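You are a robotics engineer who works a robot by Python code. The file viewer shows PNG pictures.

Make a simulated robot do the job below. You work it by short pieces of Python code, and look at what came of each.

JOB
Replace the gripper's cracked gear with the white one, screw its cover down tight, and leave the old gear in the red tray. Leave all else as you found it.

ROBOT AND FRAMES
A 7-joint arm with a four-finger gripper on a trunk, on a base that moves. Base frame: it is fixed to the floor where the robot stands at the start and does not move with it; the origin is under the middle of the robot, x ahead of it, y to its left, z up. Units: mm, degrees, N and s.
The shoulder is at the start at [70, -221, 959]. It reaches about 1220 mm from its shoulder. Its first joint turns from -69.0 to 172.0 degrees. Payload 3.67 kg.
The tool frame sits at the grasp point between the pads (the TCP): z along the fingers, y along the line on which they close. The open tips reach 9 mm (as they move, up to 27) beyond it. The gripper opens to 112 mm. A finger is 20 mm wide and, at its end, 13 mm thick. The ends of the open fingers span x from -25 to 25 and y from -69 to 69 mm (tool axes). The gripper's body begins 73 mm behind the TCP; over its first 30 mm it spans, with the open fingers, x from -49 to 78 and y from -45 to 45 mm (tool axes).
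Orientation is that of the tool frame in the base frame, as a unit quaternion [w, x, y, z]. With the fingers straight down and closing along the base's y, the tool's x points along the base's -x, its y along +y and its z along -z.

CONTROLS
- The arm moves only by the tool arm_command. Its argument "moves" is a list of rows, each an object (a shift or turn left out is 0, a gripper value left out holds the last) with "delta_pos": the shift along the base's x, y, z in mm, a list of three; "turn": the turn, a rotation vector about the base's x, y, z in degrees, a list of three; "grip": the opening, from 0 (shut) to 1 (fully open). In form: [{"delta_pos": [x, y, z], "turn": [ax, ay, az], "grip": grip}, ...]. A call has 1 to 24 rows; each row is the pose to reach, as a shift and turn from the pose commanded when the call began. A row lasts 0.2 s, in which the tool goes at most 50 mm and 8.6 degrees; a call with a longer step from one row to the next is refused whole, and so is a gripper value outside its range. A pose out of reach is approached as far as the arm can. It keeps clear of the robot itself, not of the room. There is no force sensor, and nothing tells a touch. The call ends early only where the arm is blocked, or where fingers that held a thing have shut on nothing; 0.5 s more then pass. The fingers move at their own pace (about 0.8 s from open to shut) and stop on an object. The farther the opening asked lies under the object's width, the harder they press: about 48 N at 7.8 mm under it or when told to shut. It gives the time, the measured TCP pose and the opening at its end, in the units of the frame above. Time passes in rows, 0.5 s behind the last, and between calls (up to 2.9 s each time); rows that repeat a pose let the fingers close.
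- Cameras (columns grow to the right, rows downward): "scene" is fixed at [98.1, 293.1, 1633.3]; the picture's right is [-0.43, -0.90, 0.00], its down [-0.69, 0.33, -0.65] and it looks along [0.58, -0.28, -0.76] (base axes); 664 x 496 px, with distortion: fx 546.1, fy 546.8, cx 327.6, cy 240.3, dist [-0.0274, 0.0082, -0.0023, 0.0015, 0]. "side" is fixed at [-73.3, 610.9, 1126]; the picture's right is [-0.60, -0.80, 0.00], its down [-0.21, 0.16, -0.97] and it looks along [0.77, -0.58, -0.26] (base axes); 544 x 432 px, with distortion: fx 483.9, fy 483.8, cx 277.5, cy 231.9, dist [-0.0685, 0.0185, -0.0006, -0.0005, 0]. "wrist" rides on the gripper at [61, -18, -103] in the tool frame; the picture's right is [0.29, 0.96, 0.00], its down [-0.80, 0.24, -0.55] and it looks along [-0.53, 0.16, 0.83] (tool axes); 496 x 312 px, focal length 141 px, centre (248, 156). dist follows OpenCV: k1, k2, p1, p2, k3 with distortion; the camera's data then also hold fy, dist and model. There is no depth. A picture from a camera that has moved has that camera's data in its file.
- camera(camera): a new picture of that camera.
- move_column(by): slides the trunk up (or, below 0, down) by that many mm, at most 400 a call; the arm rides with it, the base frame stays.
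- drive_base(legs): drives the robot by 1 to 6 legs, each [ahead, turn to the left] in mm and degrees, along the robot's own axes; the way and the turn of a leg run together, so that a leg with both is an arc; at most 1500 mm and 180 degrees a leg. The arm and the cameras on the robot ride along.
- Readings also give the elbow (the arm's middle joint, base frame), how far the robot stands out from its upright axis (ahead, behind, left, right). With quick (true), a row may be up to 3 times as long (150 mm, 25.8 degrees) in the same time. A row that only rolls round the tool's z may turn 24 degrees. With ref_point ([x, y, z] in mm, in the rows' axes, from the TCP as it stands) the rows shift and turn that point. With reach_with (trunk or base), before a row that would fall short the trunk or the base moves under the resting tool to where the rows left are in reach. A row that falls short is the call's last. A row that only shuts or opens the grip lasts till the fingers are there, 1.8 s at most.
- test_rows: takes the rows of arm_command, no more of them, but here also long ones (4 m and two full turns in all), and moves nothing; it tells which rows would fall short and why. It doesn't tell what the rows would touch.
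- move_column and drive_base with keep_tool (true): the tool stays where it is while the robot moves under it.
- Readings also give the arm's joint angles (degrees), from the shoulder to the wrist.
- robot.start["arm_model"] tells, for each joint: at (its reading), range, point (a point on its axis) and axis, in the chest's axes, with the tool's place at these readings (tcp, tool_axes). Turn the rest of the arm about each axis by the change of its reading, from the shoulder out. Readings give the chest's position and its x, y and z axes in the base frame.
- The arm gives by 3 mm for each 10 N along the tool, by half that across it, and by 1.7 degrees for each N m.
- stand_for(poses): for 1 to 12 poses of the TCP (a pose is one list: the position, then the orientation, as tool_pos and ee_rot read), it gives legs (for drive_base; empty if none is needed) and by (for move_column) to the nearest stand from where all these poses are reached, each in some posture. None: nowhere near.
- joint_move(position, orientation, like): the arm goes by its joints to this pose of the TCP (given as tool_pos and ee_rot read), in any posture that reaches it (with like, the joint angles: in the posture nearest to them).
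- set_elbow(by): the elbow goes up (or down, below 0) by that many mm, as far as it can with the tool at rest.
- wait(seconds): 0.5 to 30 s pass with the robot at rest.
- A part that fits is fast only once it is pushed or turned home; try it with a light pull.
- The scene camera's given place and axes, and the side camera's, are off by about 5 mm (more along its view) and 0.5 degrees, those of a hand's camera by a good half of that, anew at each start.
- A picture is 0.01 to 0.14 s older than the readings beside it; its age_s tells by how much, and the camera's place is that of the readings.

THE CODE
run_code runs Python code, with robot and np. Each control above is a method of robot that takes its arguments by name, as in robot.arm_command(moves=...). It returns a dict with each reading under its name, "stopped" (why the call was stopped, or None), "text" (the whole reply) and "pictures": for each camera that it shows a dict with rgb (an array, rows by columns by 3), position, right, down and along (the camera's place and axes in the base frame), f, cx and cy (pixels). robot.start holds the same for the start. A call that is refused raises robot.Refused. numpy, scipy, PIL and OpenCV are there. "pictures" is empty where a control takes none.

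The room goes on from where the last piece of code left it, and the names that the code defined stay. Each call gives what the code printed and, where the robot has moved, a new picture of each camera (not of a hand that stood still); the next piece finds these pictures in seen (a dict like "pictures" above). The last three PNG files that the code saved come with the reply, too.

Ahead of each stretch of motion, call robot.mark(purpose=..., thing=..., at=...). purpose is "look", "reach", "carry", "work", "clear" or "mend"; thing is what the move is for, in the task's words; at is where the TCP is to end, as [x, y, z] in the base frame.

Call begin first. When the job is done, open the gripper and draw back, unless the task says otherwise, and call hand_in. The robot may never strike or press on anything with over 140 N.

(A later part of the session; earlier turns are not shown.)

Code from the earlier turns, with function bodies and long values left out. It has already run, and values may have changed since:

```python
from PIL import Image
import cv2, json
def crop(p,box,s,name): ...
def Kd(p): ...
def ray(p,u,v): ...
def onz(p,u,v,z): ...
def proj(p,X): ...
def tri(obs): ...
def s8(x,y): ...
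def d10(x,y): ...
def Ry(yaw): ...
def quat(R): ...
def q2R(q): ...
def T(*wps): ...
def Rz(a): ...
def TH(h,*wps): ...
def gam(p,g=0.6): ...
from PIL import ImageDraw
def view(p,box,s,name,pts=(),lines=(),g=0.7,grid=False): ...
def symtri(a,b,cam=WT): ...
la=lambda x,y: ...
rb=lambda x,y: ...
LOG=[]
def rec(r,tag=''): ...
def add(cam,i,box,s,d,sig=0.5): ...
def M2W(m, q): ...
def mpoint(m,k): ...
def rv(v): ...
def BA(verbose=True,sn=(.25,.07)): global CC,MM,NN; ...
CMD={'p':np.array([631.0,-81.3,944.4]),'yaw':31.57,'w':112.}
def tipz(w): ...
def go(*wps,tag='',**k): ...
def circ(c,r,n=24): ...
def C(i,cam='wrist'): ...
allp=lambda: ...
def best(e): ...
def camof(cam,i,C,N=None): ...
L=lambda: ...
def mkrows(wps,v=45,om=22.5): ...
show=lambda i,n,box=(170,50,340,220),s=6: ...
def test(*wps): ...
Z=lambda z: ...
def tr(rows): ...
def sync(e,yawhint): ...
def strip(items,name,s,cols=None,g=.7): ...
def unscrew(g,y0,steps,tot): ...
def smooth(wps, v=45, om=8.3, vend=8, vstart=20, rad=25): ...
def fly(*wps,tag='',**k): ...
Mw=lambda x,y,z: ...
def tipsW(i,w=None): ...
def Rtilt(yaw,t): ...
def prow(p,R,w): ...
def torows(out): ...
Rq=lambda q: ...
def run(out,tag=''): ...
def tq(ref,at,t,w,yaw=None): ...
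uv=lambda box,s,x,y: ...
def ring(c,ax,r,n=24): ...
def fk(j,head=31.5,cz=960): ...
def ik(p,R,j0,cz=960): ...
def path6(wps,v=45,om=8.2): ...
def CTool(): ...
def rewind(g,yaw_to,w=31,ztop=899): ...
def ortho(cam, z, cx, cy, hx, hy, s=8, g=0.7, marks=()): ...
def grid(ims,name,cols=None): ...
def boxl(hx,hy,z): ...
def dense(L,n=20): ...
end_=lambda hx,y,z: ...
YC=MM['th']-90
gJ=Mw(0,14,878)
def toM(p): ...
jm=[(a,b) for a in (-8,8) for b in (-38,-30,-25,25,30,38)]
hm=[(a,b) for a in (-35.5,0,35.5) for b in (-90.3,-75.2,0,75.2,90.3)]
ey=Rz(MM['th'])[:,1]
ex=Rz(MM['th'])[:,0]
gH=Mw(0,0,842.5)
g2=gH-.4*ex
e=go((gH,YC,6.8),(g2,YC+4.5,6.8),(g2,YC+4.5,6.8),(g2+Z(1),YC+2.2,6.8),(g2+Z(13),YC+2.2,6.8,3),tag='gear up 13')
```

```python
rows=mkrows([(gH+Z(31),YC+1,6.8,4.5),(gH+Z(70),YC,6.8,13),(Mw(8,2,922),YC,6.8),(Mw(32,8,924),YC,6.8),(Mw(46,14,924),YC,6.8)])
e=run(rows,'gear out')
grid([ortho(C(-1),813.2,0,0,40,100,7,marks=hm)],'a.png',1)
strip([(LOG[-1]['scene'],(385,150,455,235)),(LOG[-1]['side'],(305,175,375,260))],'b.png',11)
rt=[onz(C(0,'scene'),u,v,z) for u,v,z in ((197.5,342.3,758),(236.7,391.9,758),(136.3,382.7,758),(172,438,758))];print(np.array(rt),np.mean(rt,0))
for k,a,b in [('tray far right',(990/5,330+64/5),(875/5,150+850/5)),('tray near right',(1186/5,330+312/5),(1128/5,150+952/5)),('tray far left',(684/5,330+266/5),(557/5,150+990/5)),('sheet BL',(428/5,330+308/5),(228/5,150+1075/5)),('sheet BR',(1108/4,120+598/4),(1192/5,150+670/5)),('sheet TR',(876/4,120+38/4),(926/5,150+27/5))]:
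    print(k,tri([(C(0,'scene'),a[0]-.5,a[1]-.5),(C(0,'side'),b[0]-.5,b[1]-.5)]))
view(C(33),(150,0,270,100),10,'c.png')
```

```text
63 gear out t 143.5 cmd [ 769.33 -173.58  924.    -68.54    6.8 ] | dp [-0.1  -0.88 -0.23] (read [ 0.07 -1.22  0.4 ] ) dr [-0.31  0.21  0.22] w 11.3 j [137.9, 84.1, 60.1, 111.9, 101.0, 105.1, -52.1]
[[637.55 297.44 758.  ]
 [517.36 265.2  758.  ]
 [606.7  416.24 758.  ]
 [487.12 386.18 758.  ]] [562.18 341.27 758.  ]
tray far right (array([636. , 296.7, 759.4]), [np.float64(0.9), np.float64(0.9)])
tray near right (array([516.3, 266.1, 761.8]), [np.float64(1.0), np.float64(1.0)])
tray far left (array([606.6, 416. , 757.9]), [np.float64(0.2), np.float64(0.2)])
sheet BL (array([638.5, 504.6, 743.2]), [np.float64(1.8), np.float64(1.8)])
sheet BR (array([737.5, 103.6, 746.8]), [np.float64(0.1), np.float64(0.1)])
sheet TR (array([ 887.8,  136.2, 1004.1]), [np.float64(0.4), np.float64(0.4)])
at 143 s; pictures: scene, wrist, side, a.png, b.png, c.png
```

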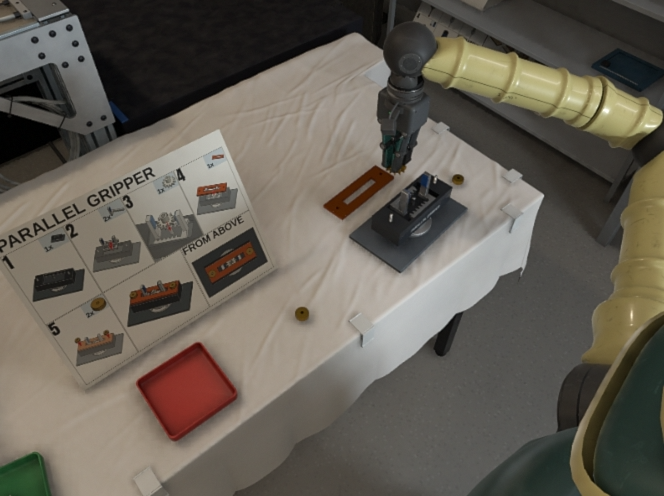

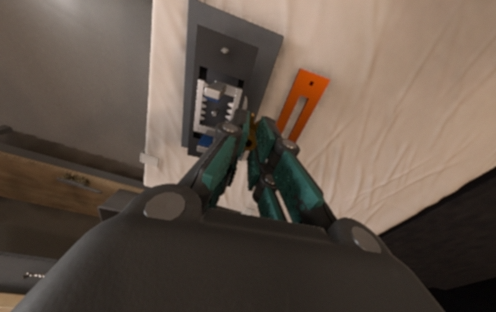

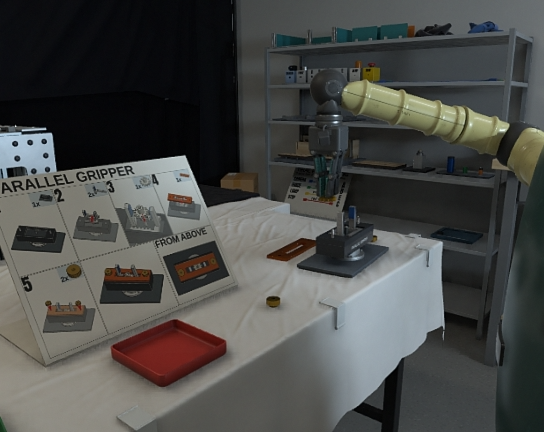

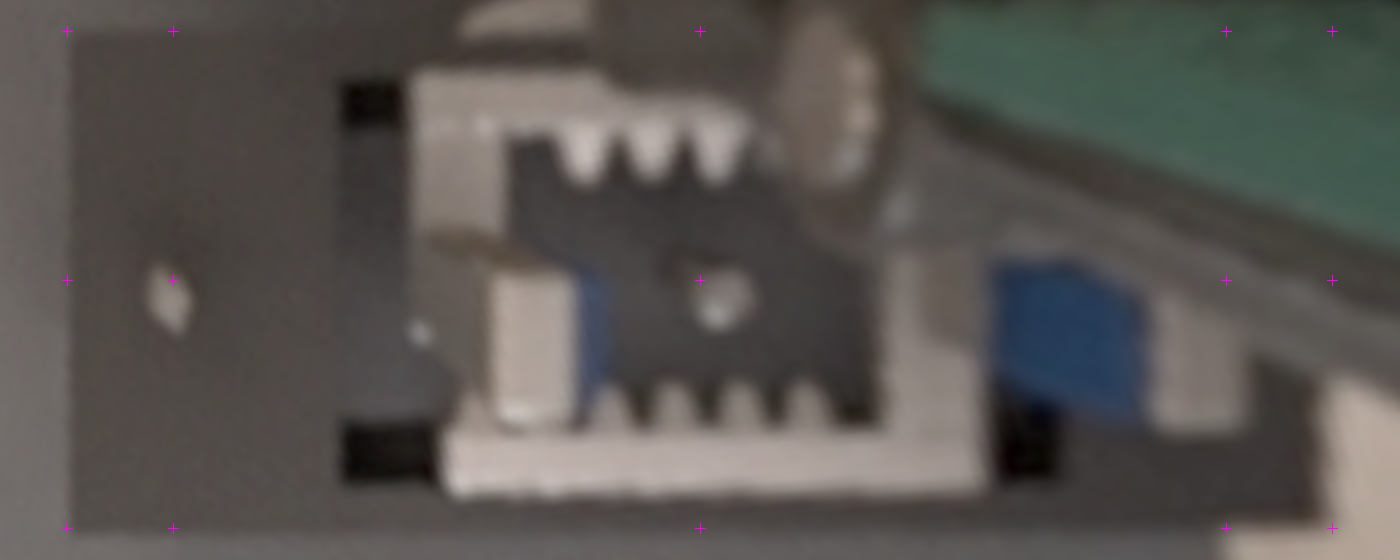

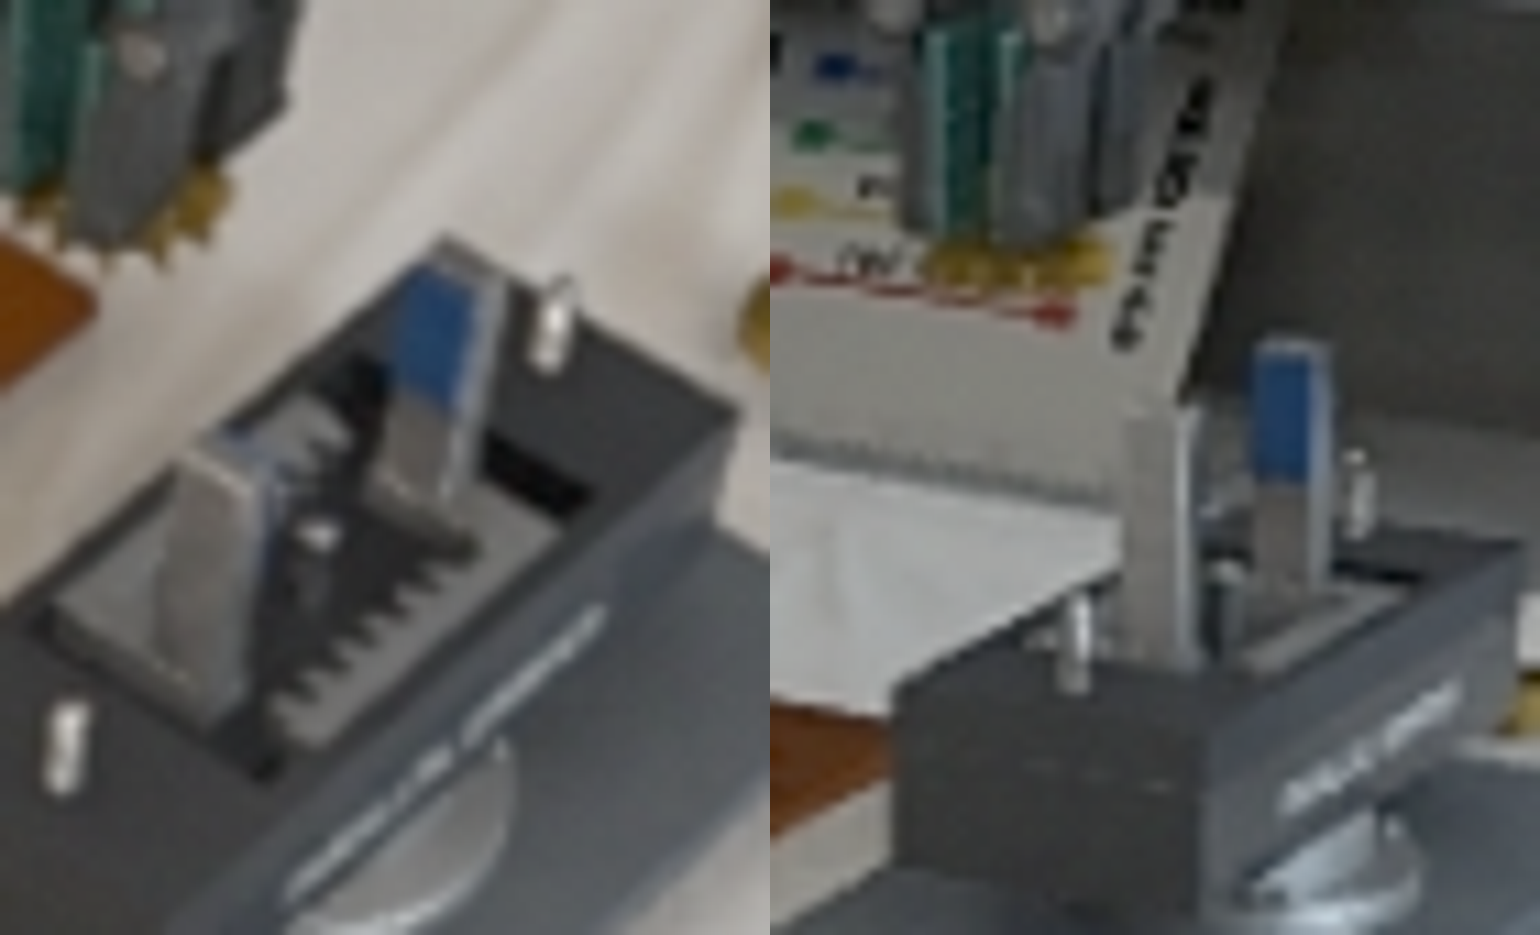

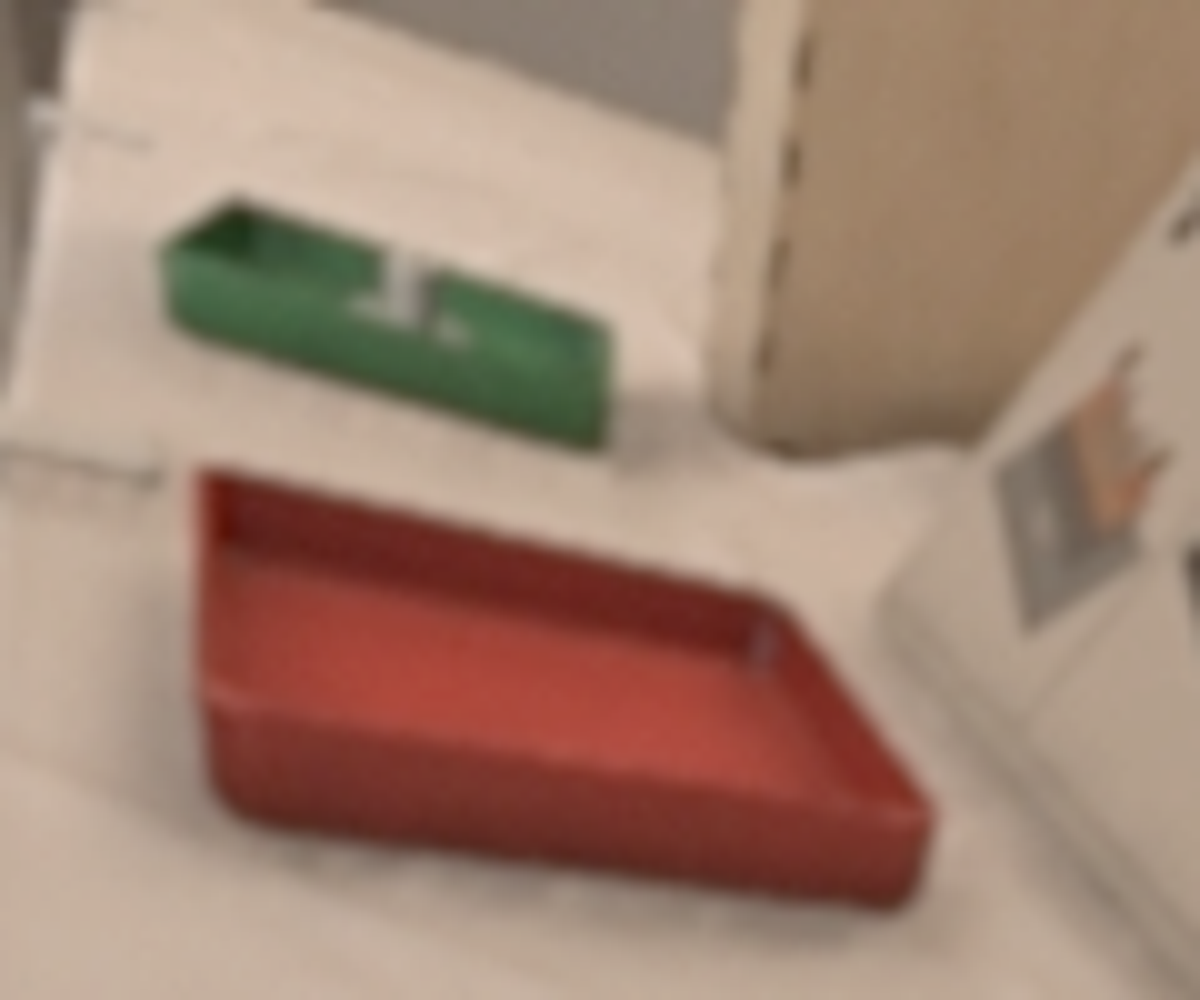

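```python
print('box',[onz(C(33),*uv((150,0),10,*q),740) for q in ((712,415),(770,460),(960,445))])
print('white hub',tri([(C(33),*uv((150,0),10,405,250)),(C(1),*uv((370,195),14,560,500))]))
pT=np.array([558,342,781.5])
e=fly((np.r_[570,300,880],-72,6.8),(pT+Z(40),-75,6.8),(pT,-75,6.8),vstart=20,vend=2,rad=60,tag='gear in red tray')
print(e['text'])
strip([(e['side'],(110,290,240,400))],'a.png',9)
```

```text
box [array([587.19, 711.06, 740.  ]), array([609.4 , 666.66, 740.  ]), array([699.6 , 825.59, 740.  ])]
white hub (array([485.8, 651.4, 766.2]), [np.float64(1.3), np.float64(1.3)])
64 gear in red tray t 147.1 cmd [558.  342.  781.5 -75.    6.8] | dp [-1.24  1.38  0.56] (read [-1.3  0.3  0.5] ) dr [-0.04 -0.15  0.02] w 11.3 j [115.6, 27.3, 64.1, 111.2, 107.2, 70.2, 2.3]
clock: 147.1
tool_pos: [556.7, 342.3, 782.0]
ee_rot: [0.001, 0.609, 0.793, 0.001]
grip_width: 11.3
joint angles: [115.6, 27.3, 64.1, 111.2, 107.2, 70.2, 2.3]
elbow: [657.1, -104.2, 1154.4]
joints allow a turn about the tool's z of: [210.0, -170.0]
trunk travel left (down, up): [-413.0, 427.0]
robot x, y, heading: [-0.4, 1.2, 31.5]
stands out: [708.0, 280.0, 300.0, 519.0]
chest position: [-0.7, 0.8, 965.2]
chest axes: [[0.8521, 0.5233, 0.0], [-0.5233, 0.8521, 0.0003], [0.0002, -0.0002, 1.0]]
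at 147 s; pictures: scene, wrist, side, a.png
```

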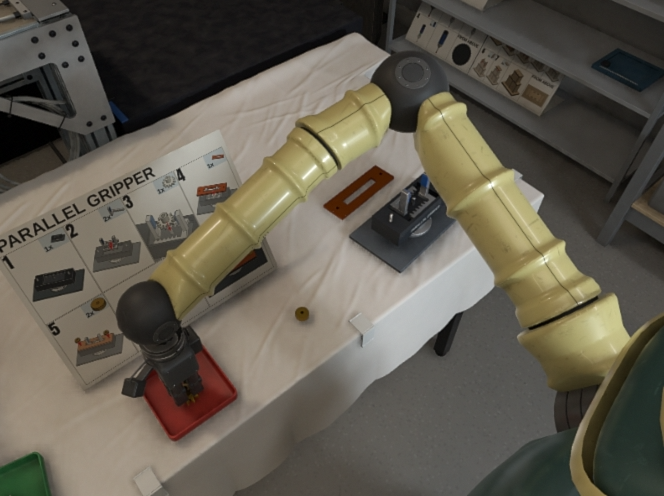

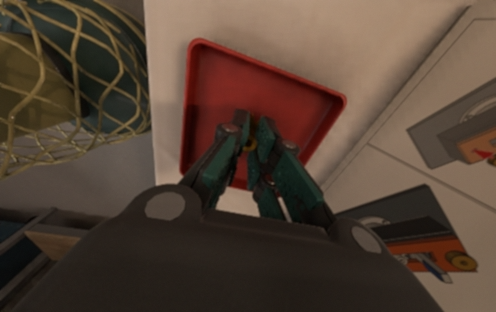

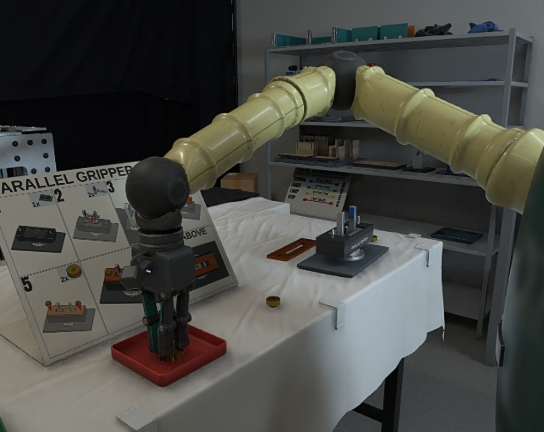

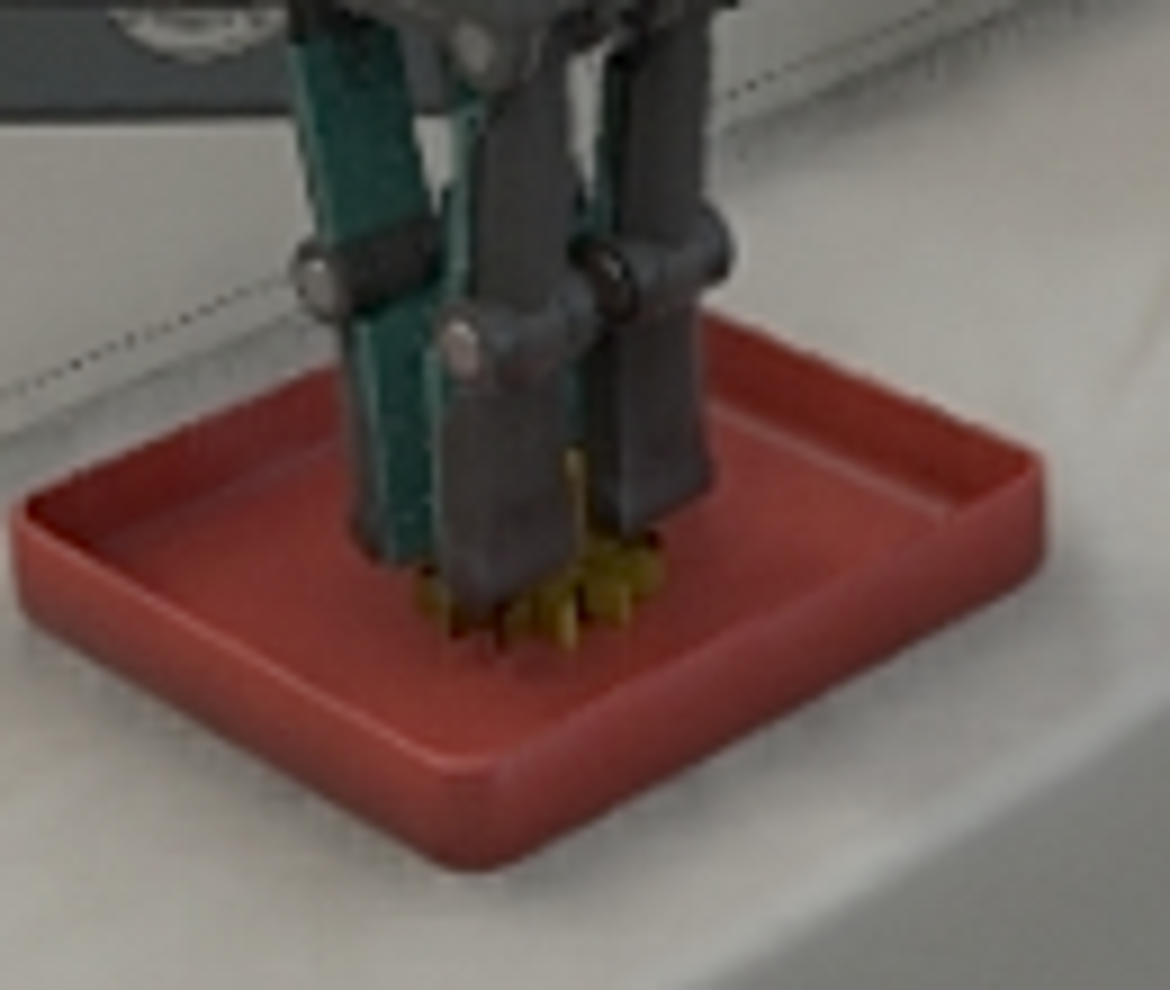

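```python
robot.mark(purpose='clear',thing="the cracked gear",at=[558,342,830])
go((pT-Z(.8),-75,6.8),(pT-Z(.8),-75,30),tag='release old gear')
robot.mark(purpose='reach',thing="the white gear",at=[486,651,782])
e=fly((pT+Z(55),-77,30),([494,590,818],-88,30),vstart=12,vend=4,rad=35,tag='over green tray')
print(e['text'])
wg=toM([486,651,0])
grid([ortho(C(-1),751.5,wg[0],wg[1],35,35,14,marks=[wg[:2]])],'a.png')
strip([(LOG[i]['side'],(140,325,200,385)) for i in (-3,-2,-1)],'b.png',8)
```

```text
65 release old gear t 148.0 cmd [558.  342.  780.7 -75.   30. ] | dp [-0.53  0.51 -1.38] (read [ 0.4  0.7 -0.9] ) dr [ 0.05 -0.16  0.02] w 29.8 j [115.5, 27.4, 64.0, 111.3, 107.0, 70.0, 2.3]
66 over green tray t 150.9 cmd [494. 590. 818. -88.  30.] | dp [ 2.18 -0.11 -0.37] (read [ 2.6  0.  -0.7] ) dr [0.03 0.04 0.19] w 29.8 j [112.3, 0.5, 68.9, 80.4, 116.4, 74.7, 11.6]
clock: 150.9
tool_pos: [496.6, 590.0, 817.3]
ee_rot: [-0.001, 0.694, 0.72, 0.0]
grip_width: 29.8
joint angles: [112.3, 0.5, 68.9, 80.4, 116.4, 74.7, 11.6]
elbow: [574.9, 128.4, 1149.6]
joints allow a turn about the tool's z of: [180.0, -180.0]
trunk travel left (down, up): [-413.0, 427.0]
robot x, y, heading: [-0.4, 1.2, 31.5]
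stands out: [786.0, 280.0, 328.0, 300.0]
chest position: [-0.6, 1.0, 965.1]
chest axes: [[0.8521, 0.5233, -0.0002], [-0.5233, 0.8521, 0.0002], [0.0003, 0.0, 1.0]]
at 151 s; pictures: scene, wrist, side, a.png, b.png
```

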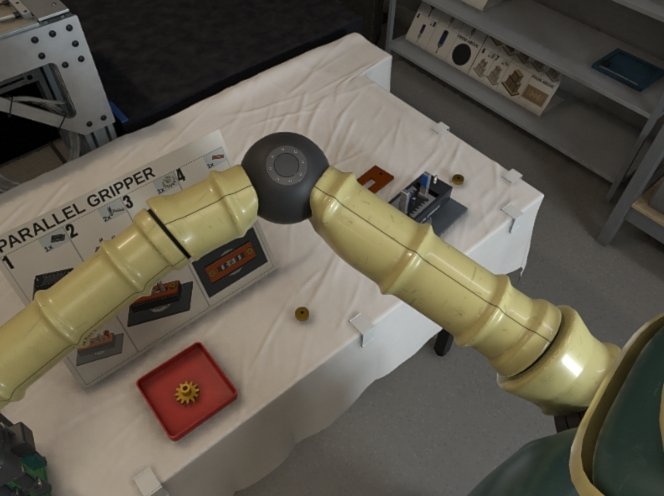

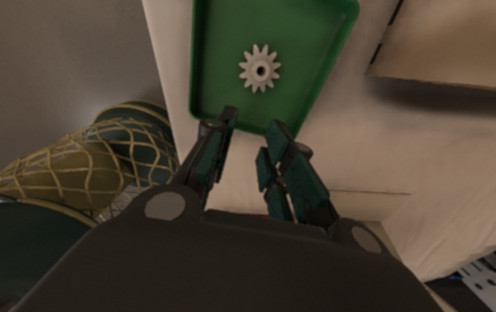

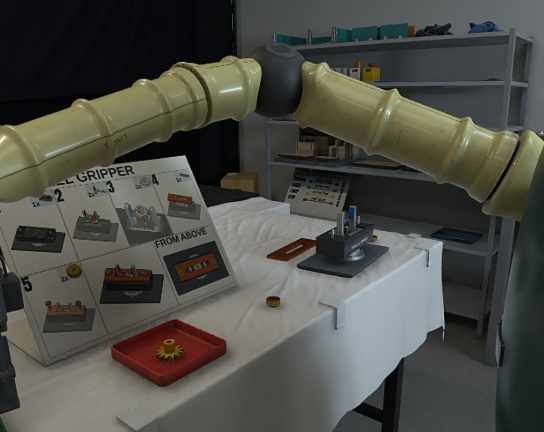

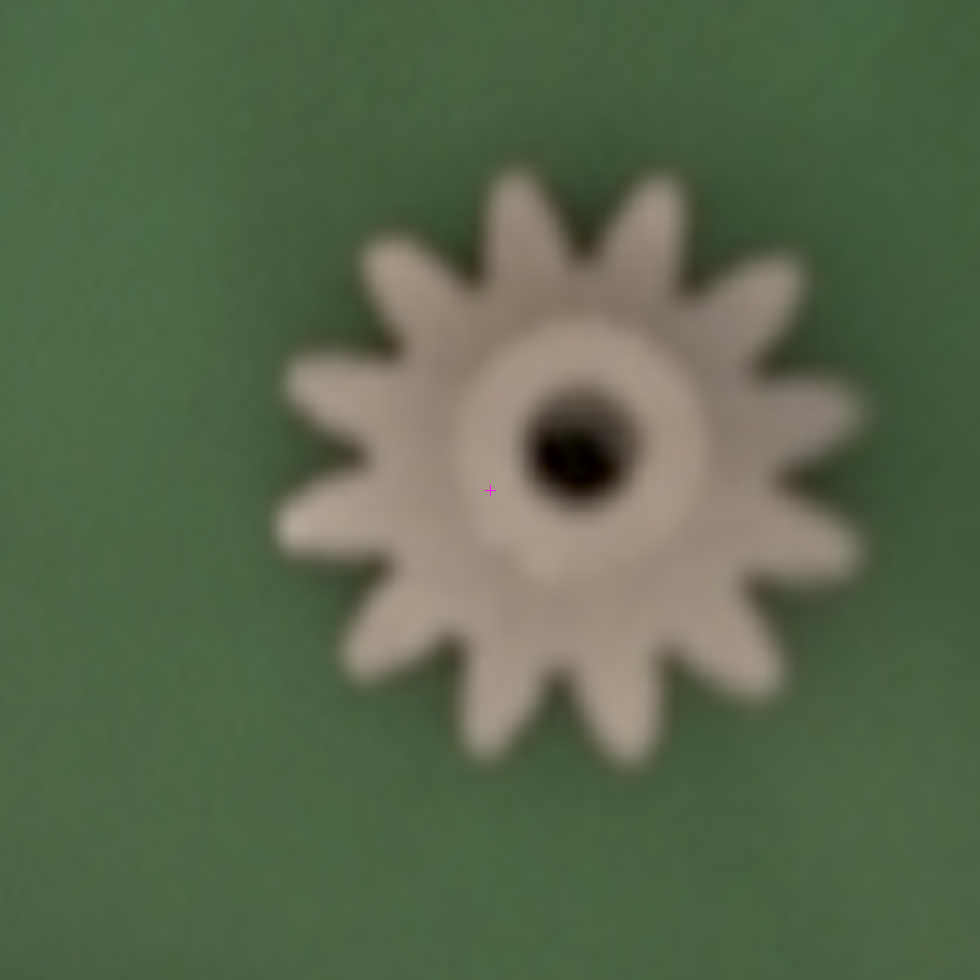

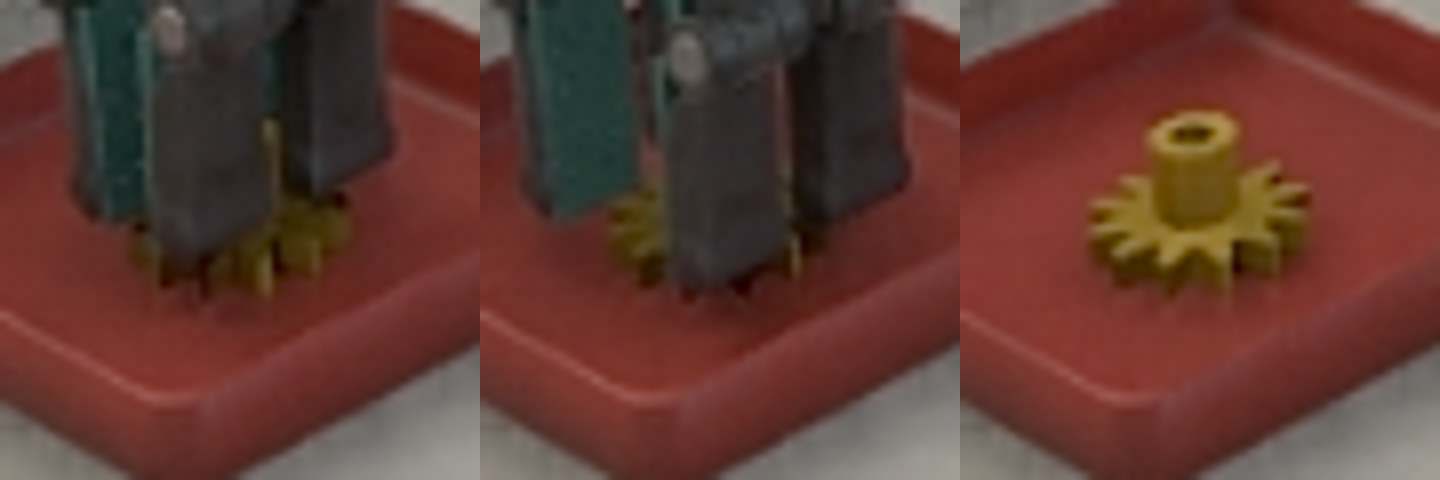

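```python
from scipy.ndimage import map_coordinates
from scipy.optimize import minimize
def gearfit(cam,c0,z,chan=lambda a:a[...,0].astype(float),rs=np.arange(15,21.1,.5),arc=(0,360)):
    im=chan(cam['rgb']);th=np.radians(np.arange(arc[0],arc[1],1.))
    def H(c):
        Pm=np.stack([c[0]+rs[:,None]*np.cos(th),c[1]+rs[:,None]*np.sin(th),z+0*rs[:,None]*th],-1).reshape(-1,3)
        q=proj(cam,M2W(MM,Pm));v=map_coordinates(im,[q[:,1],q[:,0]],order=1).reshape(len(rs),-1)
        return ((v-v.mean(1,keepdims=True))*np.exp(12j*th)).mean()
    s=minimize(lambda c:-abs(H(c)),c0,method='Nelder-Mead',options={'initial_simplex':np.array([c0,np.add(c0,(.5,0)),np.add(c0,(0,.5))])})
    return s.x,np.degrees(np.angle(H(s.x)))/12,abs(H(s.x))
cw,ph,_=gearfit(C(66),[wg[0]+1.6,wg[1]-5.8],750);print(cw,ph,Mw(*cw,750))
print('old',gearfit(C(56),[0,0],812,chan=lambda a:a[...,0].astype(float)-a[...,2]))
hw=Mw(wg[0]+(490-449)/14,wg[1]-(581-490)/14,751.5);hq=proj(C(66),hw)[0]
print([onz(C(66),*hq,z) for z in (762,766,770)])
print('white hub',tri([(C(33),*uv((150,0),10,405,250)),(C(66),*hq)]))
strip([(LOG[66]['scene'],(167,372,207,412)),(LOG[66]['side'],(150,330,190,370))],'a.png',18)
```

```text
[ 85.71 879.15] 11.969606730182356 [489.76 646.12 750.  ]
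old (array([ 0.01, -0.31]), np.float64(-4.358492278932114), np.float64(9.04927752313182))
[array([490.13, 646.13, 762.  ]), array([489.76, 646.17, 766.  ]), array([489.4 , 646.21, 770.  ])]
white hub (array([487.6, 645.8, 767.1]), [np.float64(2.1), np.float64(2.1)])
at 151 s; pictures: a.png
```

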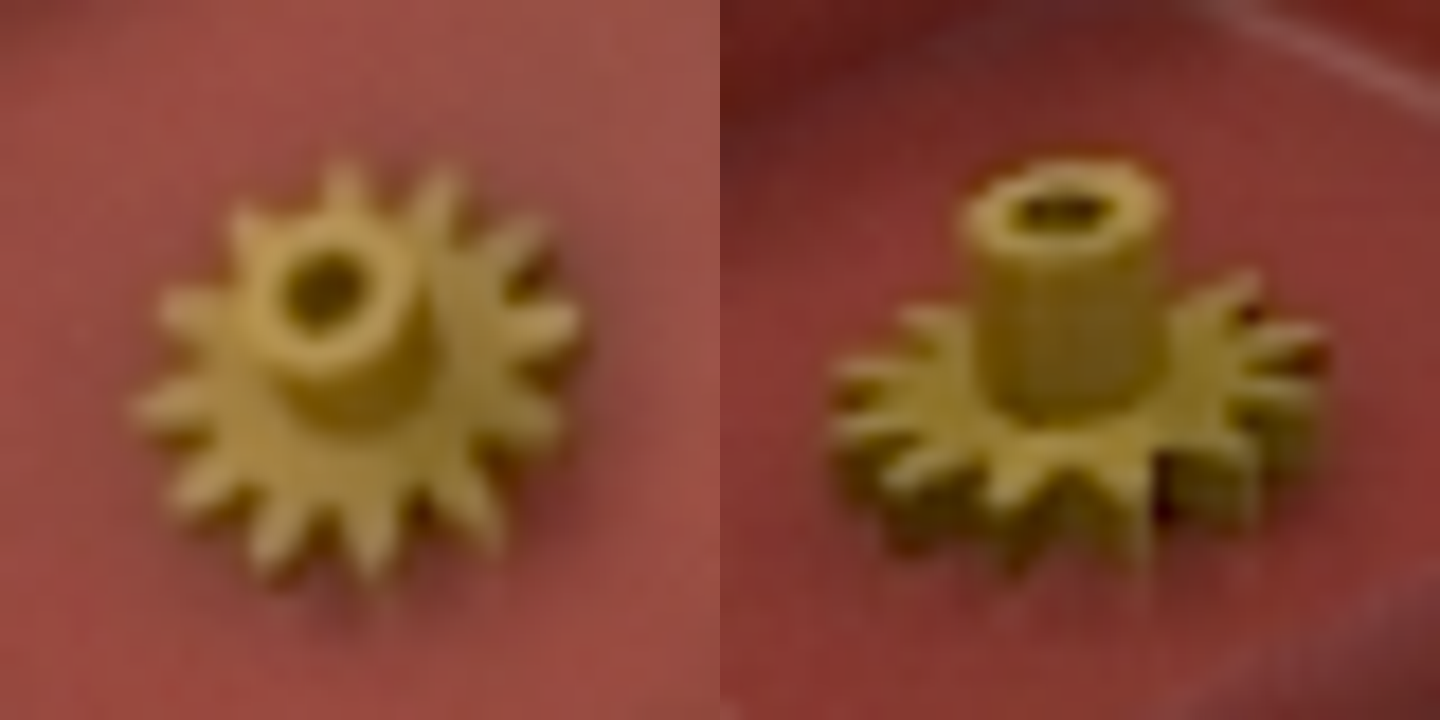

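```python
def rackgap(cam,side,y0,n=3,z=812.5):
    ys=y0+np.arange(0,n*9.425,.1);xs=side*np.arange(16,19.6,.5)
    Pm=np.array([(x,y,z) for x in xs for y in ys]);q=proj(cam,M2W(MM,Pm))
    v=map_coordinates(cam['rgb'][...,2].astype(float),[q[:,1],q[:,0]],order=1).reshape(len(xs),-1).mean(0)
    return np.angle(-((v-v.mean())*np.exp(2j*np.pi*ys/9.425)).mean())/2/np.pi*9.425
for i in (56,63):
    a,b=rackgap(C(i),1,-7 if i==63 else -10),rackgap(C(i),-1,-18);print(i,a,b,'phase',np.degrees((a-b)/36),'offset',(a+b)/2)
print(tri([(C(66,'scene'),*uv((167,372),18,323,290)),(C(66,'side'),*uv((150,330),18,342,210))]),tri([(C(66,'scene'),*uv((167,372),18,357,365)),(C(66,'side'),*uv((150,330),18,358,388))]))
YG=YC+ph-5.6-30
gW=np.array([489.7,646.1,780.8])
e=fly((gW+[-.8,0,28],YG,30),(gW+[-.8,0,2],YG,28),vstart=15,vend=2,rad=20,tag='around white hub')
hubpx=lambda i,x,y:None
grid([ortho(C(-1),766,cw[0],cw[1],25,25,16,marks=[cw]),ortho(C(-1),749.8,cw[0],cw[1],25,25,16,marks=[cw])],'a.png')
strip([(LOG[i]['wrist'],(225,115,275,170)) for i in (60,-1)],'b.png',14,g=.5)
```

```text
56 -1.2965718592617532 2.0118352196617897 phase -5.265493403709002 offset 0.35763168020001823
63 2.079797300438725 -1.4015402396897385 phase 5.540720780828246 offset 0.3391285303744933
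(array([557.9, 342.7, 766.6]), [np.float64(0.4), np.float64(0.4)]) (array([558. , 342.7, 749.7]), [np.float64(0.6), np.float64(0.6)])
67 around white hub t 152.1 cmd [488.9  646.1  782.8  -92.17  28.  ] | dp [-0.76  0.45 -0.37] (read [-0.3  0.4  0. ] ) dr [0.   0.09 0.08] w 29.8 j [108.5, -6.1, 67.8, 70.8, 116.3, 74.6, 13.4]
at 152 s; pictures: scene, wrist, side, a.png, b.png
```

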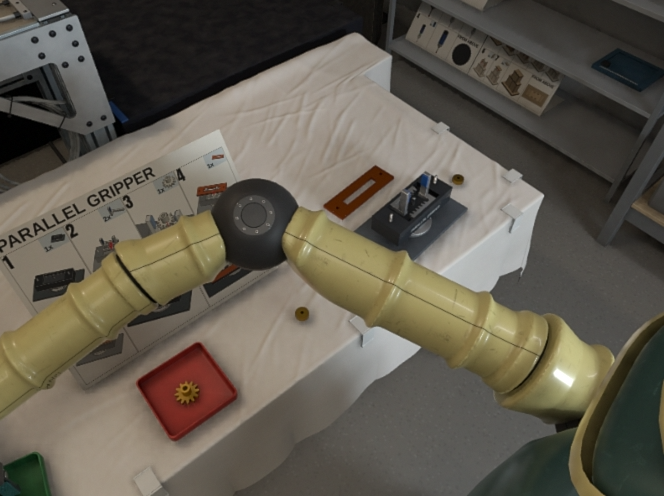

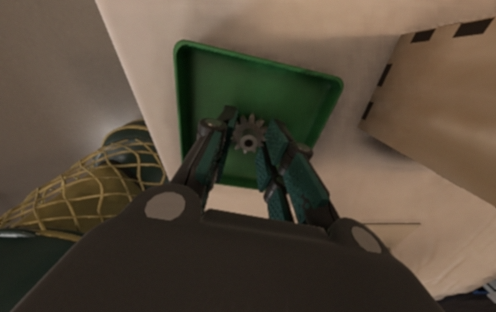

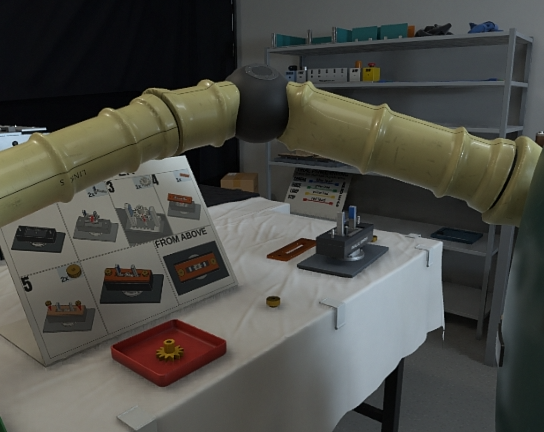

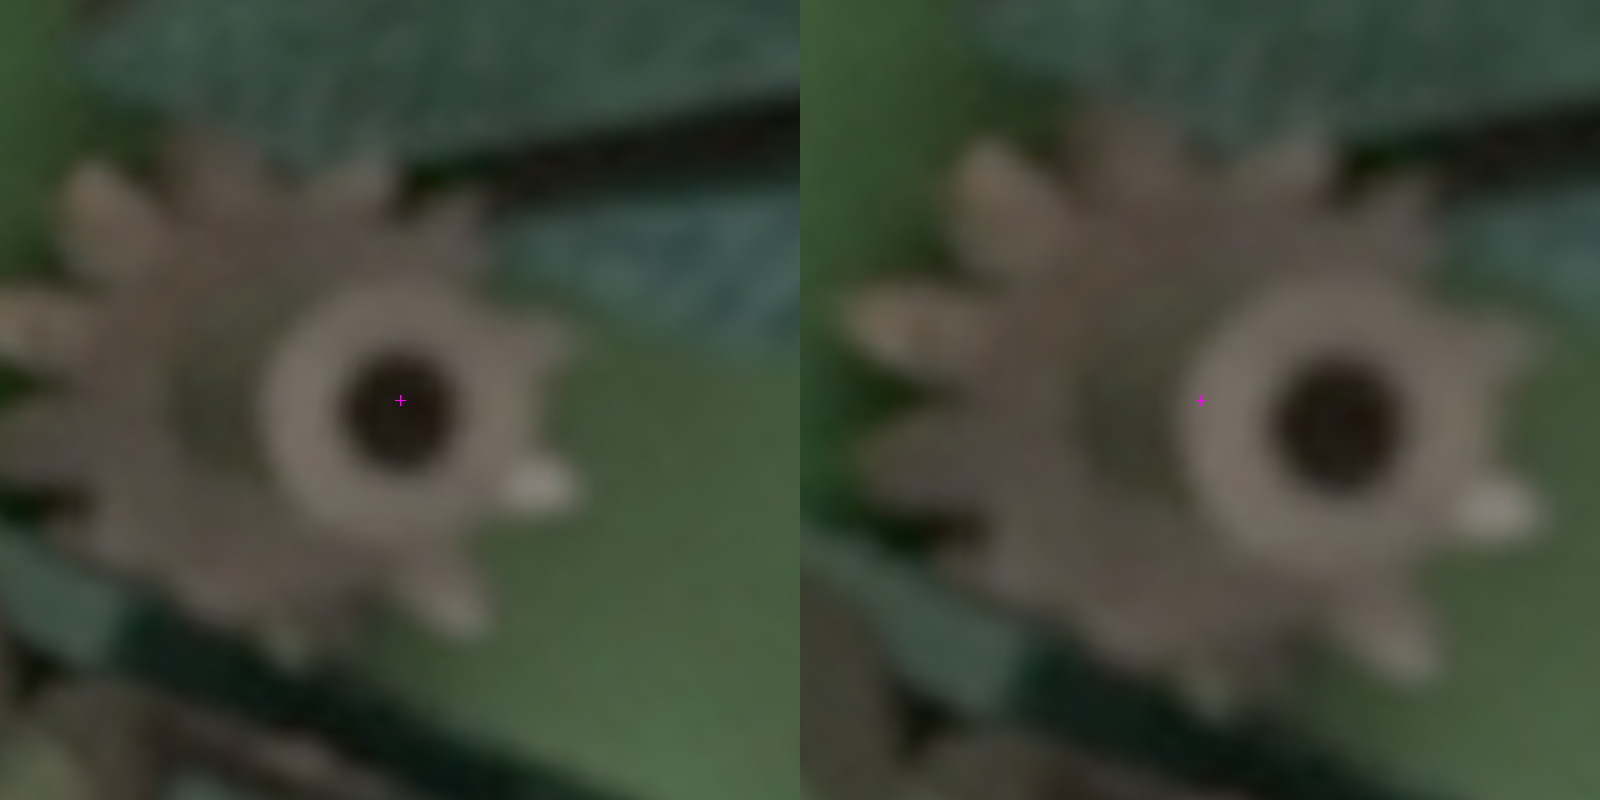

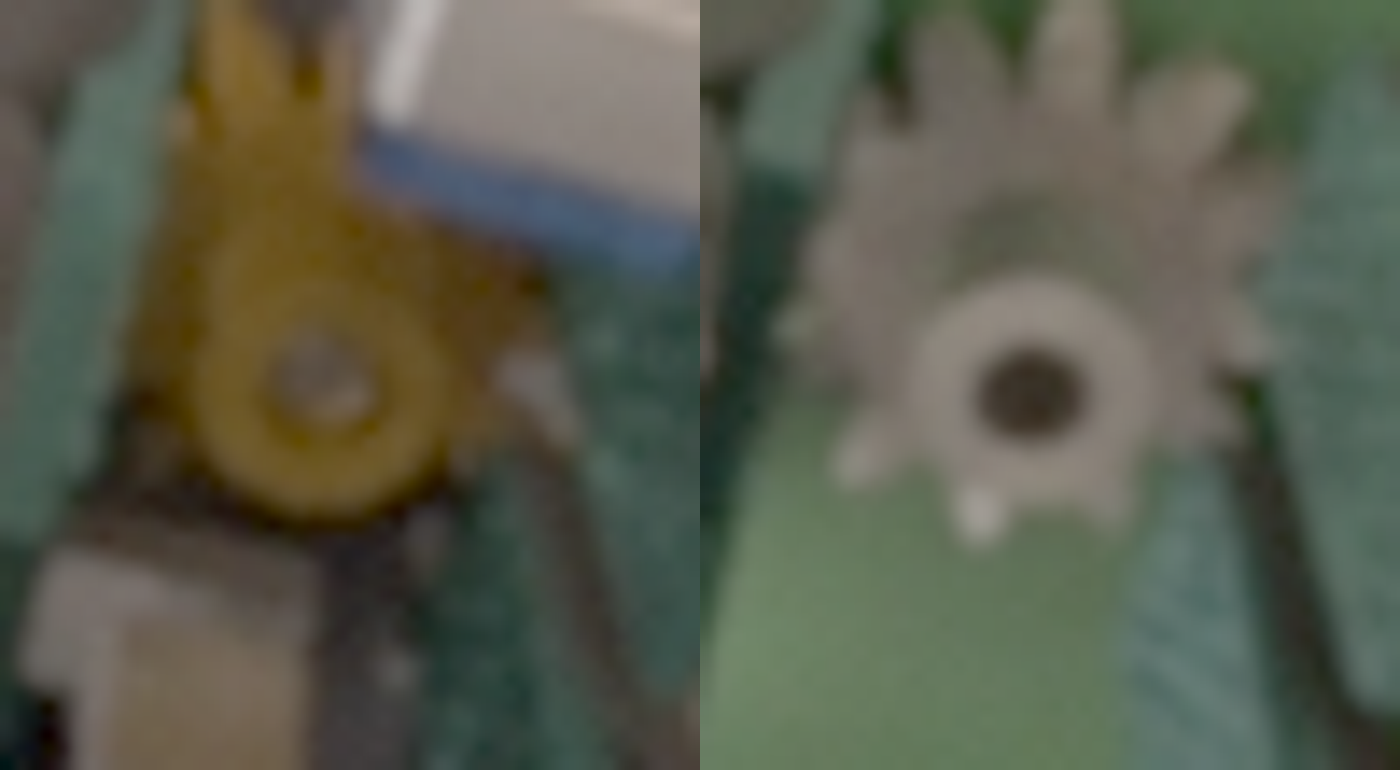

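```python
h=onz(CTool(),*uv((225,115),14,330,393),16.2);print(h)
d=LOG[-1]['R']@np.r_[h[:2]-[.3,-.1],0]
g=CMD['p']+.7*d-Z(2.6)
e=go((g,YG,22),(g,YG,6.8),tag='grip white')
def orthoT(i,z,h=26,s=14,g=.55,marks=(),lines=()):
    c=CTool();c['rgb']=LOG[i]['wrist']['rgb'];a=(np.arange(2*h*s)+.5)/s-h
    X,Y=np.meshgrid(-a,a,indexing='ij');q=proj(c,np.c_[X.ravel(),Y.ravel(),np.full(X.size,z)]).reshape(X.shape+(2,)).astype(np.float32)
    im=Image.fromarray(cv2.remap(gam(c,g),q[...,0],q[...,1],cv2.INTER_CUBIC));dd=ImageDraw.Draw(im)
    for x,y in marks:
        u_,v_=(y+h)*s,(h-x)*s;dd.line([u_-5,v_,u_+5,v_],fill=(255,0,255));dd.line([u_,v_-5,u_,v_+5],fill=(255,0,255))
    return im
tm=[(0,0)]+[(21*np.cos(np.radians(a)),-21*np.sin(np.radians(a))) for a in np.arange(5.6,360,30)]
grid([orthoT(-2,32.6,marks=tm),orthoT(-1,e['p'][2]-749.8,marks=tm)],'a.png')
grid([orthoT(61,14.9,marks=[(0,0)],h=14,s=24),orthoT(-1,e['p'][2]-766.3,marks=[(0,0)],h=14,s=24)],'b.png')
```

```text
[-0.33  0.72 16.2 ]
68 grip white t 152.8 cmd [489.46 645.64 780.2  -92.17   6.8 ] | dp [-1.23  0.76 -0.54] (read [-0.36  1.16 -0.8 ] ) dr [0.06 0.05 0.08] w 11.5 j [108.4, -6.1, 67.7, 70.9, 116.2, 74.4, 13.4]
at 153 s; pictures: scene, wrist, side, a.png, b.png
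```

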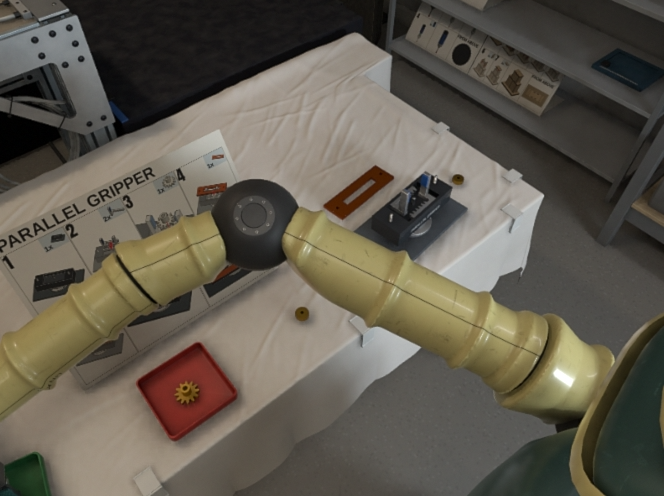

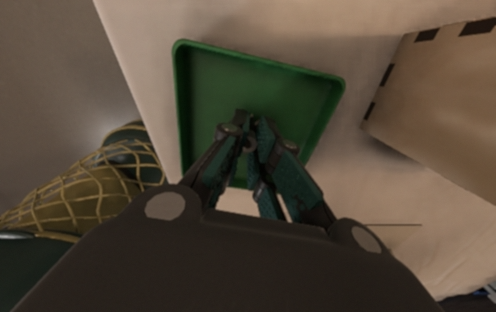

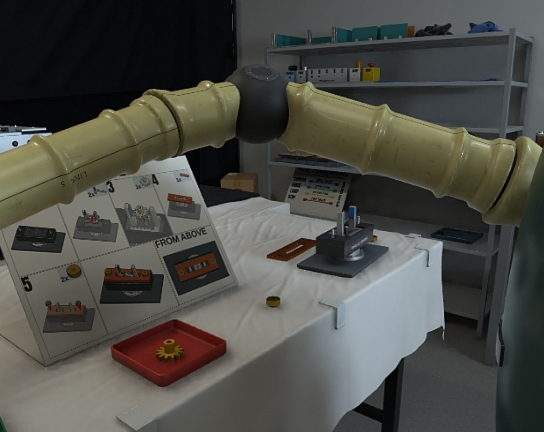

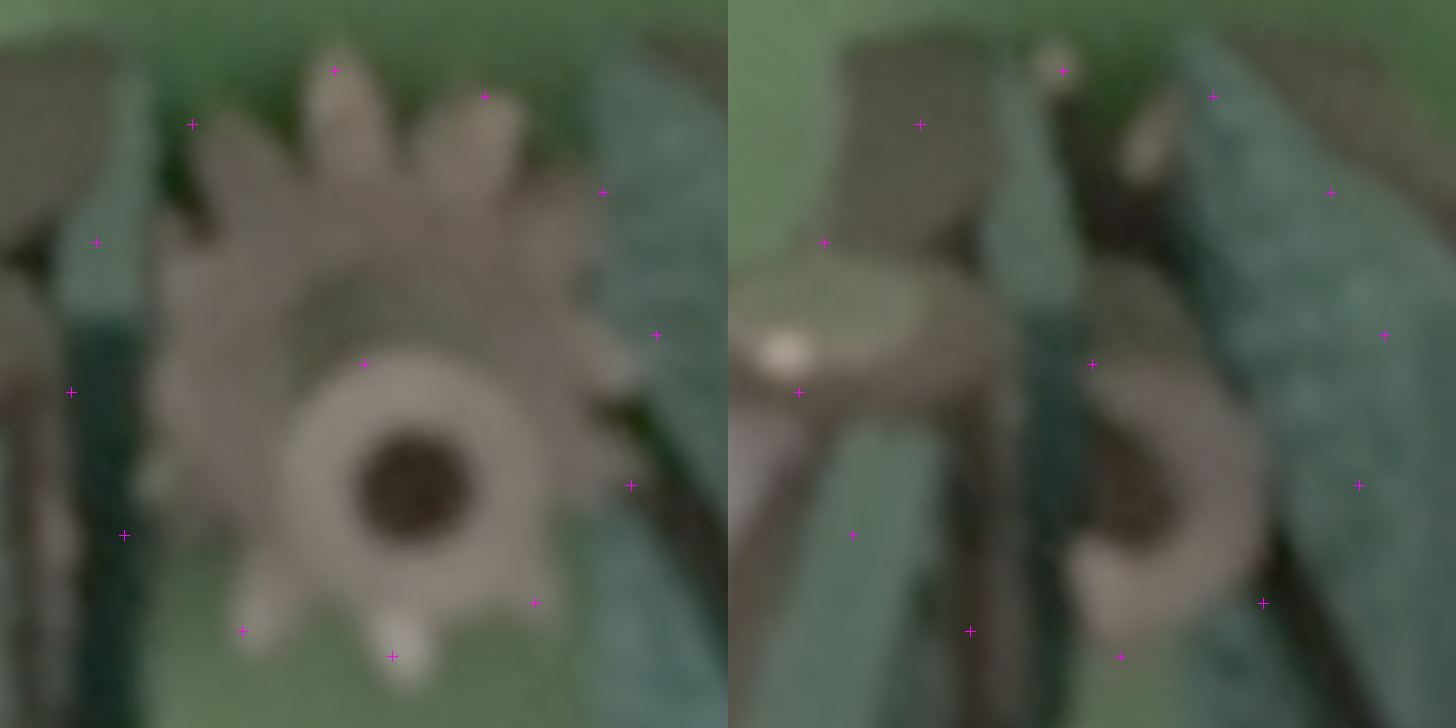

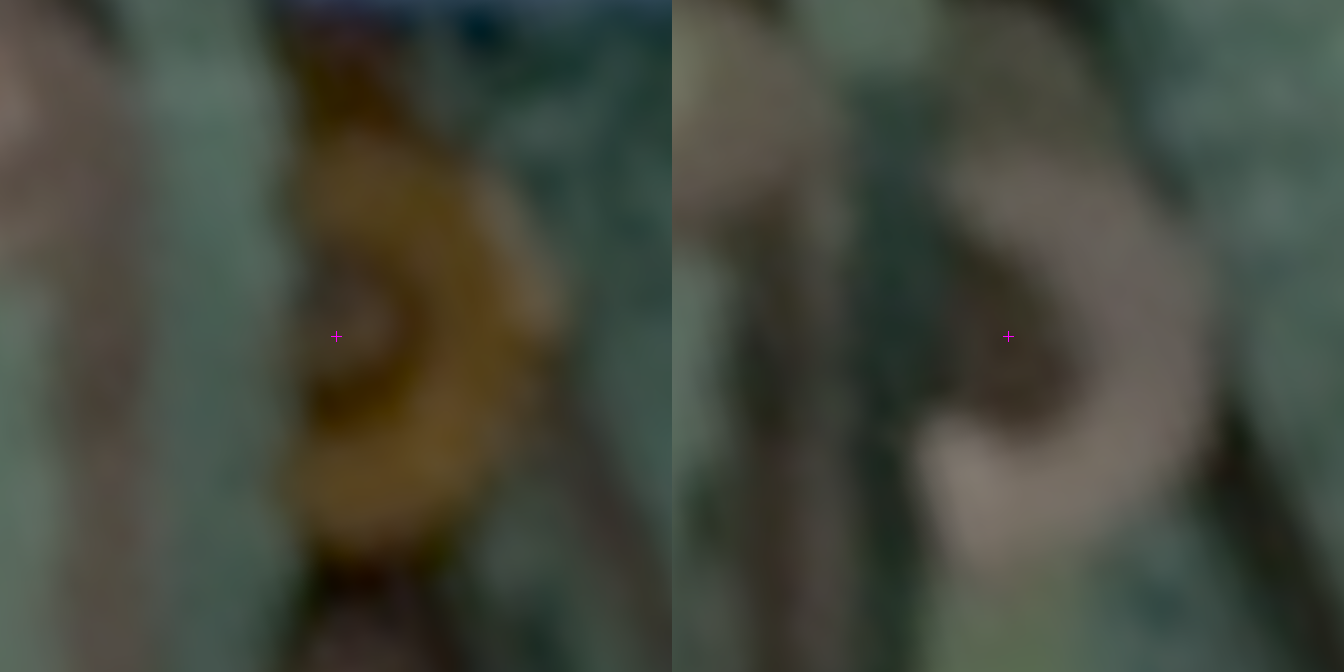

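```python
hub_d=LOG[68]['p'][2]-766.3
robot.mark(purpose='carry',thing="the white gear",at=[float(a) for a in Mw(0,0,828.6+hub_d)])
e=fly((CMD['p']+Z(65),YG,6.8),([560,330,880],-82,6.8),(Mw(0,0,935),YC,6.8),(Mw(0,0,910),YC,6.8),vstart=10,vend=2,rad=45,tag='white above jaws')
from scipy.ndimage import gaussian_filter1d
def edge(cam,z,axis,at,span,half=3.5,sign=0,ch=None):
    t=at+np.arange(-half-1.5,half+1.5,.1);o=np.linspace(*span,15)
    Pm=np.array([((a,b,z) if axis==0 else (b,a,z)) for a in t for b in o]);q=proj(cam,M2W(MM,Pm))
    im=cam['rgb'].astype(float);im=im.mean(2) if ch is None else im@ch
    v=map_coordinates(im,[q[:,1],q[:,0]],order=3).reshape(len(t),-1).mean(1);g=gaussian_filter1d(v,5,order=1)[15:-15];t=t[15:-15]
    g=abs(g) if sign==0 else g*sign;return t[g.argmax()]
def pocket(i):
    c=C(i);yl=[edge(c,813.2,1,51.3,s,sign=1) for s in ((22,26),(-26,-22))];y0=np.mean(yl)
    xs=[edge(c,813.2,0,s*28.8,(y0-6.5,y0-2.5),sign=s) for s in (1,-1)]
    return np.array(yl),np.array(xs)
for i in (56,57,58,59,60,61,62,63,len(LOG)-1):
    yl,xs=pocket(i);p=toM(LOG[i]['p']);print(i,yl,xs,'tcp',p,'corr',p[:2]-[xs.mean(),yl.mean()-51.2])
for i,px in ((60,uv((225,115),14,318,392)),(50,uv((170,0),5,395,716))): print(i,'hub',toM(onz(C(i),*px,828.6)))
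grid([ortho(C(-1),813.2,0,0,40,100,7,marks=hm)],'a.png',1);grid([orthoT(68,29.9,marks=tm),orthoT(-1,29.9,marks=tm)],'b.png')
strip([(LOG[-1]['scene'],(390,150,450,225)),(LOG[-1]['side'],(320,175,380,250))],'c.png',12)
```

```text
69 white above jaws t 158.6 cmd [ 731.64 -203.44  910.    -68.54    6.8 ] | dp [ 1.18 -0.85  0.66] (read [ 1.26 -1.06  1.1 ] ) dr [-0.1  -0.19  0.16] w 11.3 j [138.4, 90.4, 62.1, 117.3, 99.3, 108.3, -51.5]
56 [50.9 50.8] [ 28.7 -29.4] tcp [ 42.27 -22.13 906.32] corr [ 42.62 -21.78]
57 [51.6 51.7] [ 29.  -28.9] tcp [ -0.19  12.73 877.86] corr [-0.24 12.28]
58 [51.6 51.7] [ 29.2 -29.3] tcp [ -0.51  16.85 878.93] corr [-0.46 16.4 ]
59 [52.4 52.4] [ 28.8 -29.2] tcp [ -0.72  20.09 877.29] corr [-0.52 18.89]
60 [51.4 51.5] [ 30.1 -28.5] tcp [  0.52   0.13 843.16] corr [-0.28 -0.12]
61 [51.7 51.6] [ 29.9 -28.5] tcp [  0.77  -0.08 843.52] corr [ 0.07 -0.53]
62 [51.1 51.1] [ 28.7 -29.7] tcp [ -1.04  -0.3  854.89] corr [-0.54 -0.2 ]
63 [51.4 51.3] [ 28.5 -29.3] tcp [ 45.59  13.21 923.77] corr [45.99 13.06]
69 [51.4 51.5] [ 28.7 -29.2] tcp [  0.79  -1.23 910.66] corr [ 1.04 -1.48]
60 hub [  0.21   0.5  828.6 ]
50 hub [ -0.23   0.09 828.6 ]
at 159 s; pictures: scene, wrist, side, a.png, b.png, c.png
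```

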